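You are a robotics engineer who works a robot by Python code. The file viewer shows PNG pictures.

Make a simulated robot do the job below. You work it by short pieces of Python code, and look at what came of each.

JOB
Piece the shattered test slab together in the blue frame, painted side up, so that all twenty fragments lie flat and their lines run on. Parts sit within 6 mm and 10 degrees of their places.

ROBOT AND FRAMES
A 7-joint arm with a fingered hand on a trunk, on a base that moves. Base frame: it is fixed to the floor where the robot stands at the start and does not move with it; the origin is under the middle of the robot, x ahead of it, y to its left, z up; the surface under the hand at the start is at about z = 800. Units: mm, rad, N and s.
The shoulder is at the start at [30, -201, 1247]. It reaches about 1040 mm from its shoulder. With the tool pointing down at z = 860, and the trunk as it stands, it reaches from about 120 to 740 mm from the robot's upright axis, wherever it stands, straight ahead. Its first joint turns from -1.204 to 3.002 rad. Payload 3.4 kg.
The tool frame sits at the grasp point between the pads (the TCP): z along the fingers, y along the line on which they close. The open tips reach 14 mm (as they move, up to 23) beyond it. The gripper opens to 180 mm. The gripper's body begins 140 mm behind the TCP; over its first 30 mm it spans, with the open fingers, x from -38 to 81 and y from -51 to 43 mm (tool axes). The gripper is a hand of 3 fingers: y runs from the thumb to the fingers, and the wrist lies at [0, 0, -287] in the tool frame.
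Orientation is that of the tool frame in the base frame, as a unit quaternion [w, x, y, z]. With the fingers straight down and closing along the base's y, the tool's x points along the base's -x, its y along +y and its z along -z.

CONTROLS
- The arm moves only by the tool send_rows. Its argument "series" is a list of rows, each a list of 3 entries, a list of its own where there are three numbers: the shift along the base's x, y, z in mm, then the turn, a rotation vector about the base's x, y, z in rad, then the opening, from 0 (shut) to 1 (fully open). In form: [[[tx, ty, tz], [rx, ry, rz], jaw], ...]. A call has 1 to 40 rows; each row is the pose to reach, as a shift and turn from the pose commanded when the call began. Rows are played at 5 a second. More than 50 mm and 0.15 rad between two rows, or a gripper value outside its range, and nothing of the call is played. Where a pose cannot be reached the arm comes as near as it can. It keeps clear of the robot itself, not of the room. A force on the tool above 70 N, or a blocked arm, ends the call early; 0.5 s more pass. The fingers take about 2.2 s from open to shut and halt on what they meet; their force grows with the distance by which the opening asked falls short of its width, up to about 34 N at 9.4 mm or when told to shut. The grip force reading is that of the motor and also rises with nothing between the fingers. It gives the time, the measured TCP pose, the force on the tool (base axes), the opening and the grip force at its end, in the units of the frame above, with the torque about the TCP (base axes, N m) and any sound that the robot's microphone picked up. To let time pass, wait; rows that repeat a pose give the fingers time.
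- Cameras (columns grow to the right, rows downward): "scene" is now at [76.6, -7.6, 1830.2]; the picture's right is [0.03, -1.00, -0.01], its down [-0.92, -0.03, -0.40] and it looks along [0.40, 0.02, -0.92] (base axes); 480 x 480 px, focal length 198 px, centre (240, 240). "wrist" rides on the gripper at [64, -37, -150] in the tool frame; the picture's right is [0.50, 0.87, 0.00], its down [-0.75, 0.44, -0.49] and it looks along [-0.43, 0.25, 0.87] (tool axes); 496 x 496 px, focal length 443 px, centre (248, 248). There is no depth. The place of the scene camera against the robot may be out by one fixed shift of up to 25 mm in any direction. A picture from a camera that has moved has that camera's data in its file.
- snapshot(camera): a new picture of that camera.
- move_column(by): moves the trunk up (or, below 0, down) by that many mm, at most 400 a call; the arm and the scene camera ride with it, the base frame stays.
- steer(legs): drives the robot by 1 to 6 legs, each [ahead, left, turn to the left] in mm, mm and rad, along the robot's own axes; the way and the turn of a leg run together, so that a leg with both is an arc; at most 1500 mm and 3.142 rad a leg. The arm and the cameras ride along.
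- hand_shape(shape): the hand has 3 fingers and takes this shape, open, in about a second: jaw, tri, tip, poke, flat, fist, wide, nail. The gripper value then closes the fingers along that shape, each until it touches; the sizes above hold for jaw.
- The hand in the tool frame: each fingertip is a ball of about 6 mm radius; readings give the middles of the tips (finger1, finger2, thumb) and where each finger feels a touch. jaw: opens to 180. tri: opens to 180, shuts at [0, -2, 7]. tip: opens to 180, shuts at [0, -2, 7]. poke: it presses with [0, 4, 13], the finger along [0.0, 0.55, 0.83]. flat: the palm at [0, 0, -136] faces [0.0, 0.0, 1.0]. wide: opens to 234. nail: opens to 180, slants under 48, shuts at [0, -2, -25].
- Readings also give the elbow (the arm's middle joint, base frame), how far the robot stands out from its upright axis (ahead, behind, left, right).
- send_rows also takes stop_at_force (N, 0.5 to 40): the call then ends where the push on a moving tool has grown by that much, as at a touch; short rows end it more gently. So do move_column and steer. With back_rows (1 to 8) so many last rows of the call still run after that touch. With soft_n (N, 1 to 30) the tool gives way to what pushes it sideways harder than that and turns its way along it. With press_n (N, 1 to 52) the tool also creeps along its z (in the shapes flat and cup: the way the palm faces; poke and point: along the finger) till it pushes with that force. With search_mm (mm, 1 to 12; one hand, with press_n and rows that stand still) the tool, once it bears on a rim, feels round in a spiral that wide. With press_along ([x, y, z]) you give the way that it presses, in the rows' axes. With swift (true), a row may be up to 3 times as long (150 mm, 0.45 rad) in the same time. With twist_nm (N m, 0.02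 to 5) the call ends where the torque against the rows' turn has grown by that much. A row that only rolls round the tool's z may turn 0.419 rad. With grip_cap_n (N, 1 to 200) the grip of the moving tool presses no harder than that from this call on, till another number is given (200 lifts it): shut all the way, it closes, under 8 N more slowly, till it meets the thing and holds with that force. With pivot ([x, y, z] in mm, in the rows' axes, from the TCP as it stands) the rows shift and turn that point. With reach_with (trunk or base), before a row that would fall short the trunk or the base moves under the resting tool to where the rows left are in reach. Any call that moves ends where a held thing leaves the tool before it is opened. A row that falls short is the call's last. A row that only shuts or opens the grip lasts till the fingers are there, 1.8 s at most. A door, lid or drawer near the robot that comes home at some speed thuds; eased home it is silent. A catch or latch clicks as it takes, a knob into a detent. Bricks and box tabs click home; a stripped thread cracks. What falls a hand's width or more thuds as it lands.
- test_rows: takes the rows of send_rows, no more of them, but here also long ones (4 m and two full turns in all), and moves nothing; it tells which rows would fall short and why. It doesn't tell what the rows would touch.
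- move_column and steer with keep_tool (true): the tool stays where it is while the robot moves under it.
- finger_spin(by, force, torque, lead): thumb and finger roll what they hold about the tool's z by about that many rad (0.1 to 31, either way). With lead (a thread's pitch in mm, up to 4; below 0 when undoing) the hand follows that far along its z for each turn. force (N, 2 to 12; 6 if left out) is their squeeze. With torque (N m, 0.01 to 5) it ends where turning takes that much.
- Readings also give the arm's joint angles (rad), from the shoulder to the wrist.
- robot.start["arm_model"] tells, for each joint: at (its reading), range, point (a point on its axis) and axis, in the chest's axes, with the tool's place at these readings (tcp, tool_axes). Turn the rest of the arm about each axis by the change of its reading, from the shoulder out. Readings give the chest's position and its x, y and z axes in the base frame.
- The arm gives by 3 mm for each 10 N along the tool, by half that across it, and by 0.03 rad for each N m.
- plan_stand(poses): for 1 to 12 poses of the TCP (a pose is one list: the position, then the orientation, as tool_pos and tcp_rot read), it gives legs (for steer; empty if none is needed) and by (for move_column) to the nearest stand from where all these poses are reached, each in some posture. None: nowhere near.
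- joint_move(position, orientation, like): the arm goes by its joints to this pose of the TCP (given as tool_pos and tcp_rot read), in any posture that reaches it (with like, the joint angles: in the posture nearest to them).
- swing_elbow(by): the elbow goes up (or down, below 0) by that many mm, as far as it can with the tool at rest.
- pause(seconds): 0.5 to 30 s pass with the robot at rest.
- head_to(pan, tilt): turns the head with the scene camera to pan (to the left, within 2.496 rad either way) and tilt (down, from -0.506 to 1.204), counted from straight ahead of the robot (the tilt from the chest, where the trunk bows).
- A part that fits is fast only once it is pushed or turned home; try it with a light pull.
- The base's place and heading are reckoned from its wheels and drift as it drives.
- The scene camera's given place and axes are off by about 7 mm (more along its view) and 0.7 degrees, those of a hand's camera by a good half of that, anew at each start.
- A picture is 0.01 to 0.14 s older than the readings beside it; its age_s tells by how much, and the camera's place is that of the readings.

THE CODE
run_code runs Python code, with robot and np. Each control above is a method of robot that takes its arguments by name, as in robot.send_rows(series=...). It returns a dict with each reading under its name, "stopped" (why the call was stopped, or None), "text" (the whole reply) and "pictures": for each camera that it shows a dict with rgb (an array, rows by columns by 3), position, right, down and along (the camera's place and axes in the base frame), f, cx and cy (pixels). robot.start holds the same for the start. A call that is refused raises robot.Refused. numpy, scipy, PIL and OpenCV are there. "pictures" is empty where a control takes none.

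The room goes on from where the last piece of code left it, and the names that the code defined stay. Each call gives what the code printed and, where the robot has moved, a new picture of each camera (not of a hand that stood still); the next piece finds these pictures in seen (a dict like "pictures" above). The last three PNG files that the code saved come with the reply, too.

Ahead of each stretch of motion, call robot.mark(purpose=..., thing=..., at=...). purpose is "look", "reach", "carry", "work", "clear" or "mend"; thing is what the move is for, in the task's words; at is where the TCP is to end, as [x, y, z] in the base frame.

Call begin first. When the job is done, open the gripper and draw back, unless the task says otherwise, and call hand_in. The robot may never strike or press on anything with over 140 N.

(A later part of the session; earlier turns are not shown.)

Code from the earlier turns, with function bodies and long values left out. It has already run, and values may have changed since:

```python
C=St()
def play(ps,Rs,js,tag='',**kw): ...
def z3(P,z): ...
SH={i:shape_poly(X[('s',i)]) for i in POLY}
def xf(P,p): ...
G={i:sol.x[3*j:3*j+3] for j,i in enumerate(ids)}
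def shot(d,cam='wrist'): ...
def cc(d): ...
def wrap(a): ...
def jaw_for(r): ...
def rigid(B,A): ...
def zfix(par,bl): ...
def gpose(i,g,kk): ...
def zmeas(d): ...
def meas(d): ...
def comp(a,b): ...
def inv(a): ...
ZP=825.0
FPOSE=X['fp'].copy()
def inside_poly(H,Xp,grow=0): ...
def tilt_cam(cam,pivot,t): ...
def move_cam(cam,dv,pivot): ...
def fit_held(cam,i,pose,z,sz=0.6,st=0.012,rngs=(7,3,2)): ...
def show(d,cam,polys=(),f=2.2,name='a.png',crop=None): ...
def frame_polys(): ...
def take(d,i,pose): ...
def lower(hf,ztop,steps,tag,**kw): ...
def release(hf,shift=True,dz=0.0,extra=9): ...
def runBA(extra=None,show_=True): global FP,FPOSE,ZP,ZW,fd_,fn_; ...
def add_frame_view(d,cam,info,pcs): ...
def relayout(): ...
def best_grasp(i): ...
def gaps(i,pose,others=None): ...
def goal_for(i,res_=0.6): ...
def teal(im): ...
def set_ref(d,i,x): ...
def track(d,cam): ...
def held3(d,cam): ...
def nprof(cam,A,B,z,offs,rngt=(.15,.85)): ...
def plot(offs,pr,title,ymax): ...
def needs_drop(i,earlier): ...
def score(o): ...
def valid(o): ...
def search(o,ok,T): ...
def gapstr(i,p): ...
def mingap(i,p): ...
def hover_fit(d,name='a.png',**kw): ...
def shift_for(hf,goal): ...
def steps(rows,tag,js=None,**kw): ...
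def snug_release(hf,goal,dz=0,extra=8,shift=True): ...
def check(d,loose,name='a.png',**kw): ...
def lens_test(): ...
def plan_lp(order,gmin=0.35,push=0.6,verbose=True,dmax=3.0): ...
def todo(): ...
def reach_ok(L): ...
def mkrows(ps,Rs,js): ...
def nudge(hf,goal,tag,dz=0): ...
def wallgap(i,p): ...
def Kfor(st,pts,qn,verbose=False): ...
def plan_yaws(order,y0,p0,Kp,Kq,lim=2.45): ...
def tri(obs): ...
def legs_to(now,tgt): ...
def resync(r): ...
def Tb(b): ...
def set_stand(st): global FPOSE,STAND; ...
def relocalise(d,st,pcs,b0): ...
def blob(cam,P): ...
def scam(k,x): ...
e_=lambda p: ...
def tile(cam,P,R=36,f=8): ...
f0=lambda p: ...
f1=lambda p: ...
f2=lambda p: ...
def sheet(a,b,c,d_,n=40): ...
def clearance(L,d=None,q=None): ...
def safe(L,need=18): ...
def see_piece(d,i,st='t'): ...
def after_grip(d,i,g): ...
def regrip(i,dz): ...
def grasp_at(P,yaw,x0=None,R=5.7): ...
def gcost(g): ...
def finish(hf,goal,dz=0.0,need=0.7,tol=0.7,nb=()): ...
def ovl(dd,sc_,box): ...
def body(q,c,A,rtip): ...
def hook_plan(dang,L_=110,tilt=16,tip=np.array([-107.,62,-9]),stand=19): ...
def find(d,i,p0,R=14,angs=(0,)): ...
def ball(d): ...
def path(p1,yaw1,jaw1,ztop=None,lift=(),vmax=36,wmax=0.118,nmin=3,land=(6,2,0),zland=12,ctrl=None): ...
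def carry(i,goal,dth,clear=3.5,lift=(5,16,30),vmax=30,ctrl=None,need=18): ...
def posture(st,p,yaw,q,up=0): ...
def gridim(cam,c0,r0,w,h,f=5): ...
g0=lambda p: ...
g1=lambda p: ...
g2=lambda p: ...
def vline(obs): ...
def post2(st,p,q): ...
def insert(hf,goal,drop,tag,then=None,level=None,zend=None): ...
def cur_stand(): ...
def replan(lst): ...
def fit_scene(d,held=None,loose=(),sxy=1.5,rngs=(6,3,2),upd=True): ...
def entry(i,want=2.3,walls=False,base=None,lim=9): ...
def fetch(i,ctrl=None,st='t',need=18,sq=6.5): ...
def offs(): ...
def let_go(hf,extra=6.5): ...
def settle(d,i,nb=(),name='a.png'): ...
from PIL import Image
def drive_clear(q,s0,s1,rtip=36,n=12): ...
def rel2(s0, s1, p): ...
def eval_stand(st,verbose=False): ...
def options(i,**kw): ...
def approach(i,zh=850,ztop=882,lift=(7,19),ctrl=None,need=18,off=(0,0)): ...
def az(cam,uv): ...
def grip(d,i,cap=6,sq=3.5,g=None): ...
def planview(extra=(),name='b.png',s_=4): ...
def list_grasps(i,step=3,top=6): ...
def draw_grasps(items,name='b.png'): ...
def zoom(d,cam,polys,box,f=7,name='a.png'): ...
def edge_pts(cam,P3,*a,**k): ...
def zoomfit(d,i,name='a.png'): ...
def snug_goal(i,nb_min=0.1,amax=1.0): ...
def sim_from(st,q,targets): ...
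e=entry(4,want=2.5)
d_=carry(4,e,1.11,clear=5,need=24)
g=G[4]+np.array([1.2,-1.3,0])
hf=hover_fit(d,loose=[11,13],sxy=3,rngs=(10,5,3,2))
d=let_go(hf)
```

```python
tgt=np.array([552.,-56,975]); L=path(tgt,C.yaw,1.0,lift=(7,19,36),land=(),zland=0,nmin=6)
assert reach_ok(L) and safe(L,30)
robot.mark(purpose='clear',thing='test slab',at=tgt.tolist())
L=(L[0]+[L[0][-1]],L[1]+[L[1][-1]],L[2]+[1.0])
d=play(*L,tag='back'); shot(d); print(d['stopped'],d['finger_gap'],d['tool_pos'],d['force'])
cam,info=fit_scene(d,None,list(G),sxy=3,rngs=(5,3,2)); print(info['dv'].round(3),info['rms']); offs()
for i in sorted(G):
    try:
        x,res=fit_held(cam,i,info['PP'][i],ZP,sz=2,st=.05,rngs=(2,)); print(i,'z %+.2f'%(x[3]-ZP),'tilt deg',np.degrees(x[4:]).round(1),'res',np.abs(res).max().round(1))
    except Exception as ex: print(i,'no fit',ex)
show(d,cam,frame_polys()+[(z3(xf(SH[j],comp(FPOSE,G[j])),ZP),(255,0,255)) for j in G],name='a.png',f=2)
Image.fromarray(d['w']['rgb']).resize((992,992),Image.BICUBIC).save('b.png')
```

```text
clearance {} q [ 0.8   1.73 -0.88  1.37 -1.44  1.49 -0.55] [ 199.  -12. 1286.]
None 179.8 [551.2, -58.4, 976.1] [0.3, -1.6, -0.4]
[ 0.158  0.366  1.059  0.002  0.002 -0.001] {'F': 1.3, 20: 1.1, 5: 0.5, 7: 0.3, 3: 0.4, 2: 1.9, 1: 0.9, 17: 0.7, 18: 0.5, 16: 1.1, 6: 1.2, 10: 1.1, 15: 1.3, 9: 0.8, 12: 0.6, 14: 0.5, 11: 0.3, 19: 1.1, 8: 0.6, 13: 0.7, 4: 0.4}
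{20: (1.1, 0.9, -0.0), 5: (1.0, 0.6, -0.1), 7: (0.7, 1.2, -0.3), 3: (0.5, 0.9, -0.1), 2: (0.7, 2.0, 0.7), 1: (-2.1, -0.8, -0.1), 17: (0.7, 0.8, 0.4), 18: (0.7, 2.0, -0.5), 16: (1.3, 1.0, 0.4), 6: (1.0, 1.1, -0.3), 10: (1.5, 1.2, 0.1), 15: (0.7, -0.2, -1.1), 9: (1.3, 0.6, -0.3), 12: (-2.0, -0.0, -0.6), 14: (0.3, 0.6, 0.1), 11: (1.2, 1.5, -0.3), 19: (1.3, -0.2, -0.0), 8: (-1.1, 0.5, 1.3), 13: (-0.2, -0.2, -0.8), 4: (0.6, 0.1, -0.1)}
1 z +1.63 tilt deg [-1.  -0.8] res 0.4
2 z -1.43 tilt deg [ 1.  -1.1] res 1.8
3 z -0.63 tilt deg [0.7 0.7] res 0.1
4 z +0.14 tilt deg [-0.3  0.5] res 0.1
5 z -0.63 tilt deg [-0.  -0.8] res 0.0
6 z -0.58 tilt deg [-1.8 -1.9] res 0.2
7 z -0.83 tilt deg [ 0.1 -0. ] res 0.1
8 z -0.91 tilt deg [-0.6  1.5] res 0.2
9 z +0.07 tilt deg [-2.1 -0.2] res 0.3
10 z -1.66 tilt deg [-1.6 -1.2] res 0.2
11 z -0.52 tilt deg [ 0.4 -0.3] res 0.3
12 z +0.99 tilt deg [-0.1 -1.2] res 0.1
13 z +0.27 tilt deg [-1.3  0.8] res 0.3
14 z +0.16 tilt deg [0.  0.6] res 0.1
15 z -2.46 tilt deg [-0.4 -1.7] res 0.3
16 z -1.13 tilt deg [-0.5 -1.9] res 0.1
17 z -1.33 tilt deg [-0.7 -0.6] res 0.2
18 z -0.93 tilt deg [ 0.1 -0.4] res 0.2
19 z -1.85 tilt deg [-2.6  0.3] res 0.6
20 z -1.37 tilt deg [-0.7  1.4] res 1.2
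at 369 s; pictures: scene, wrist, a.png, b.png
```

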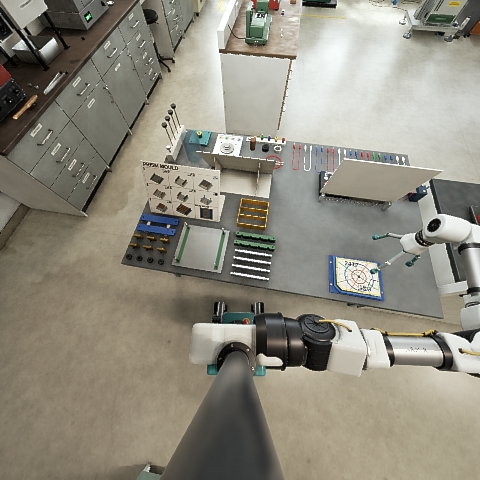

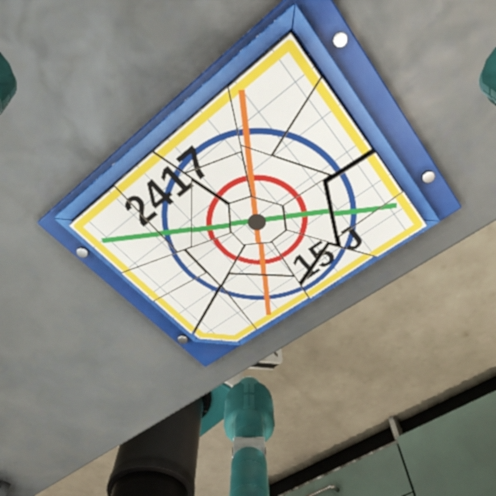

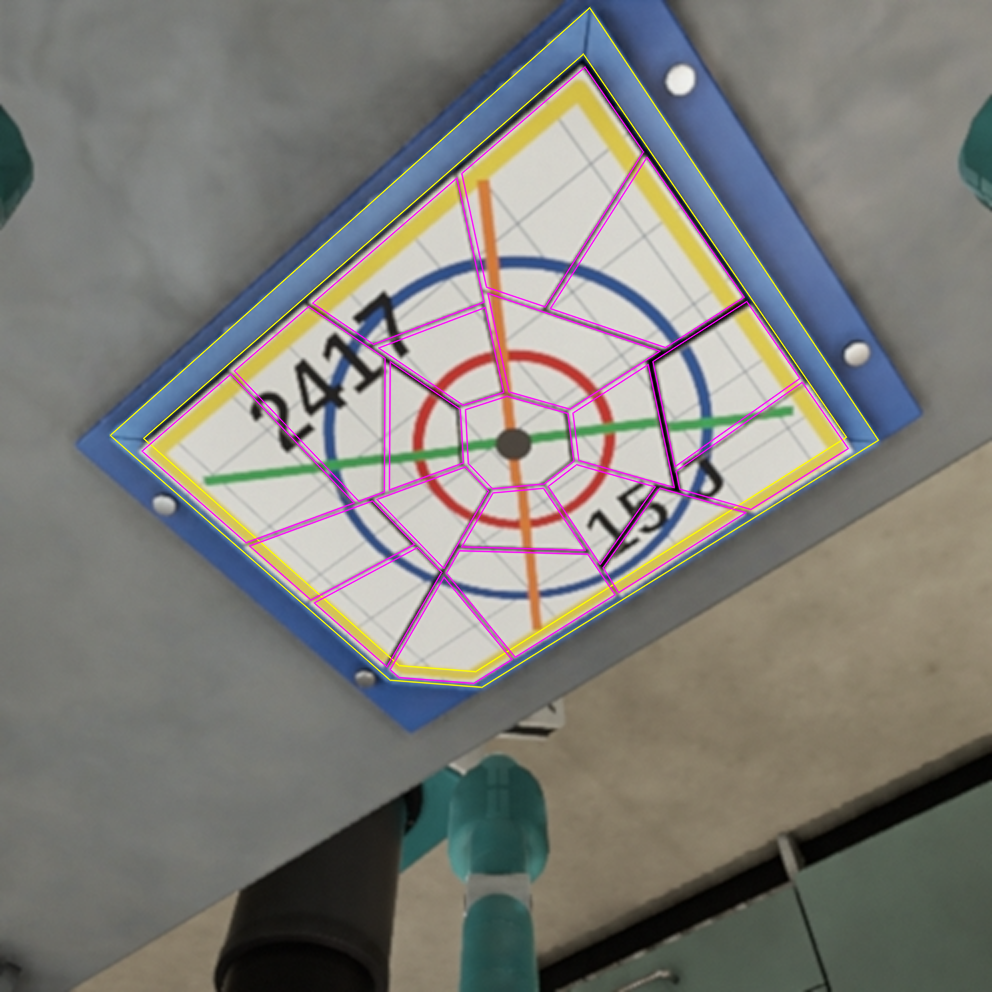

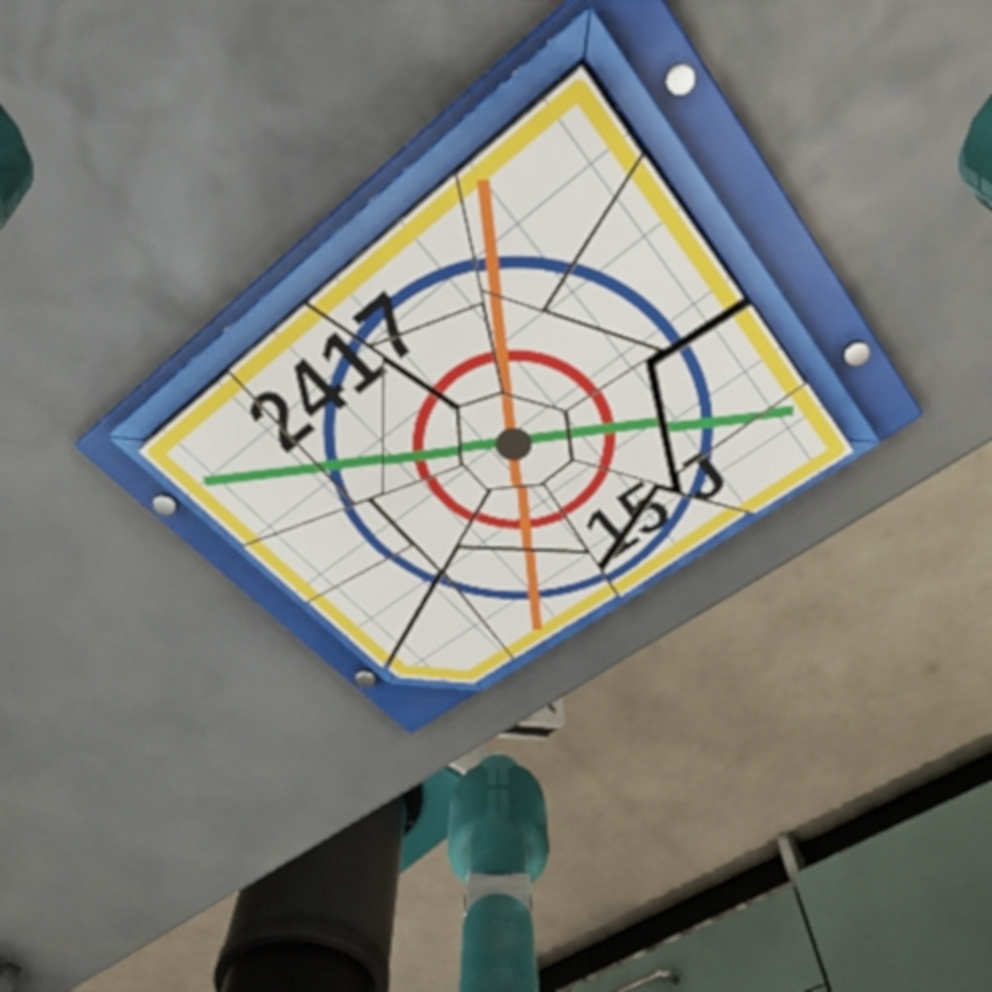

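Request:
hand_in()

```text
Handed in.
```

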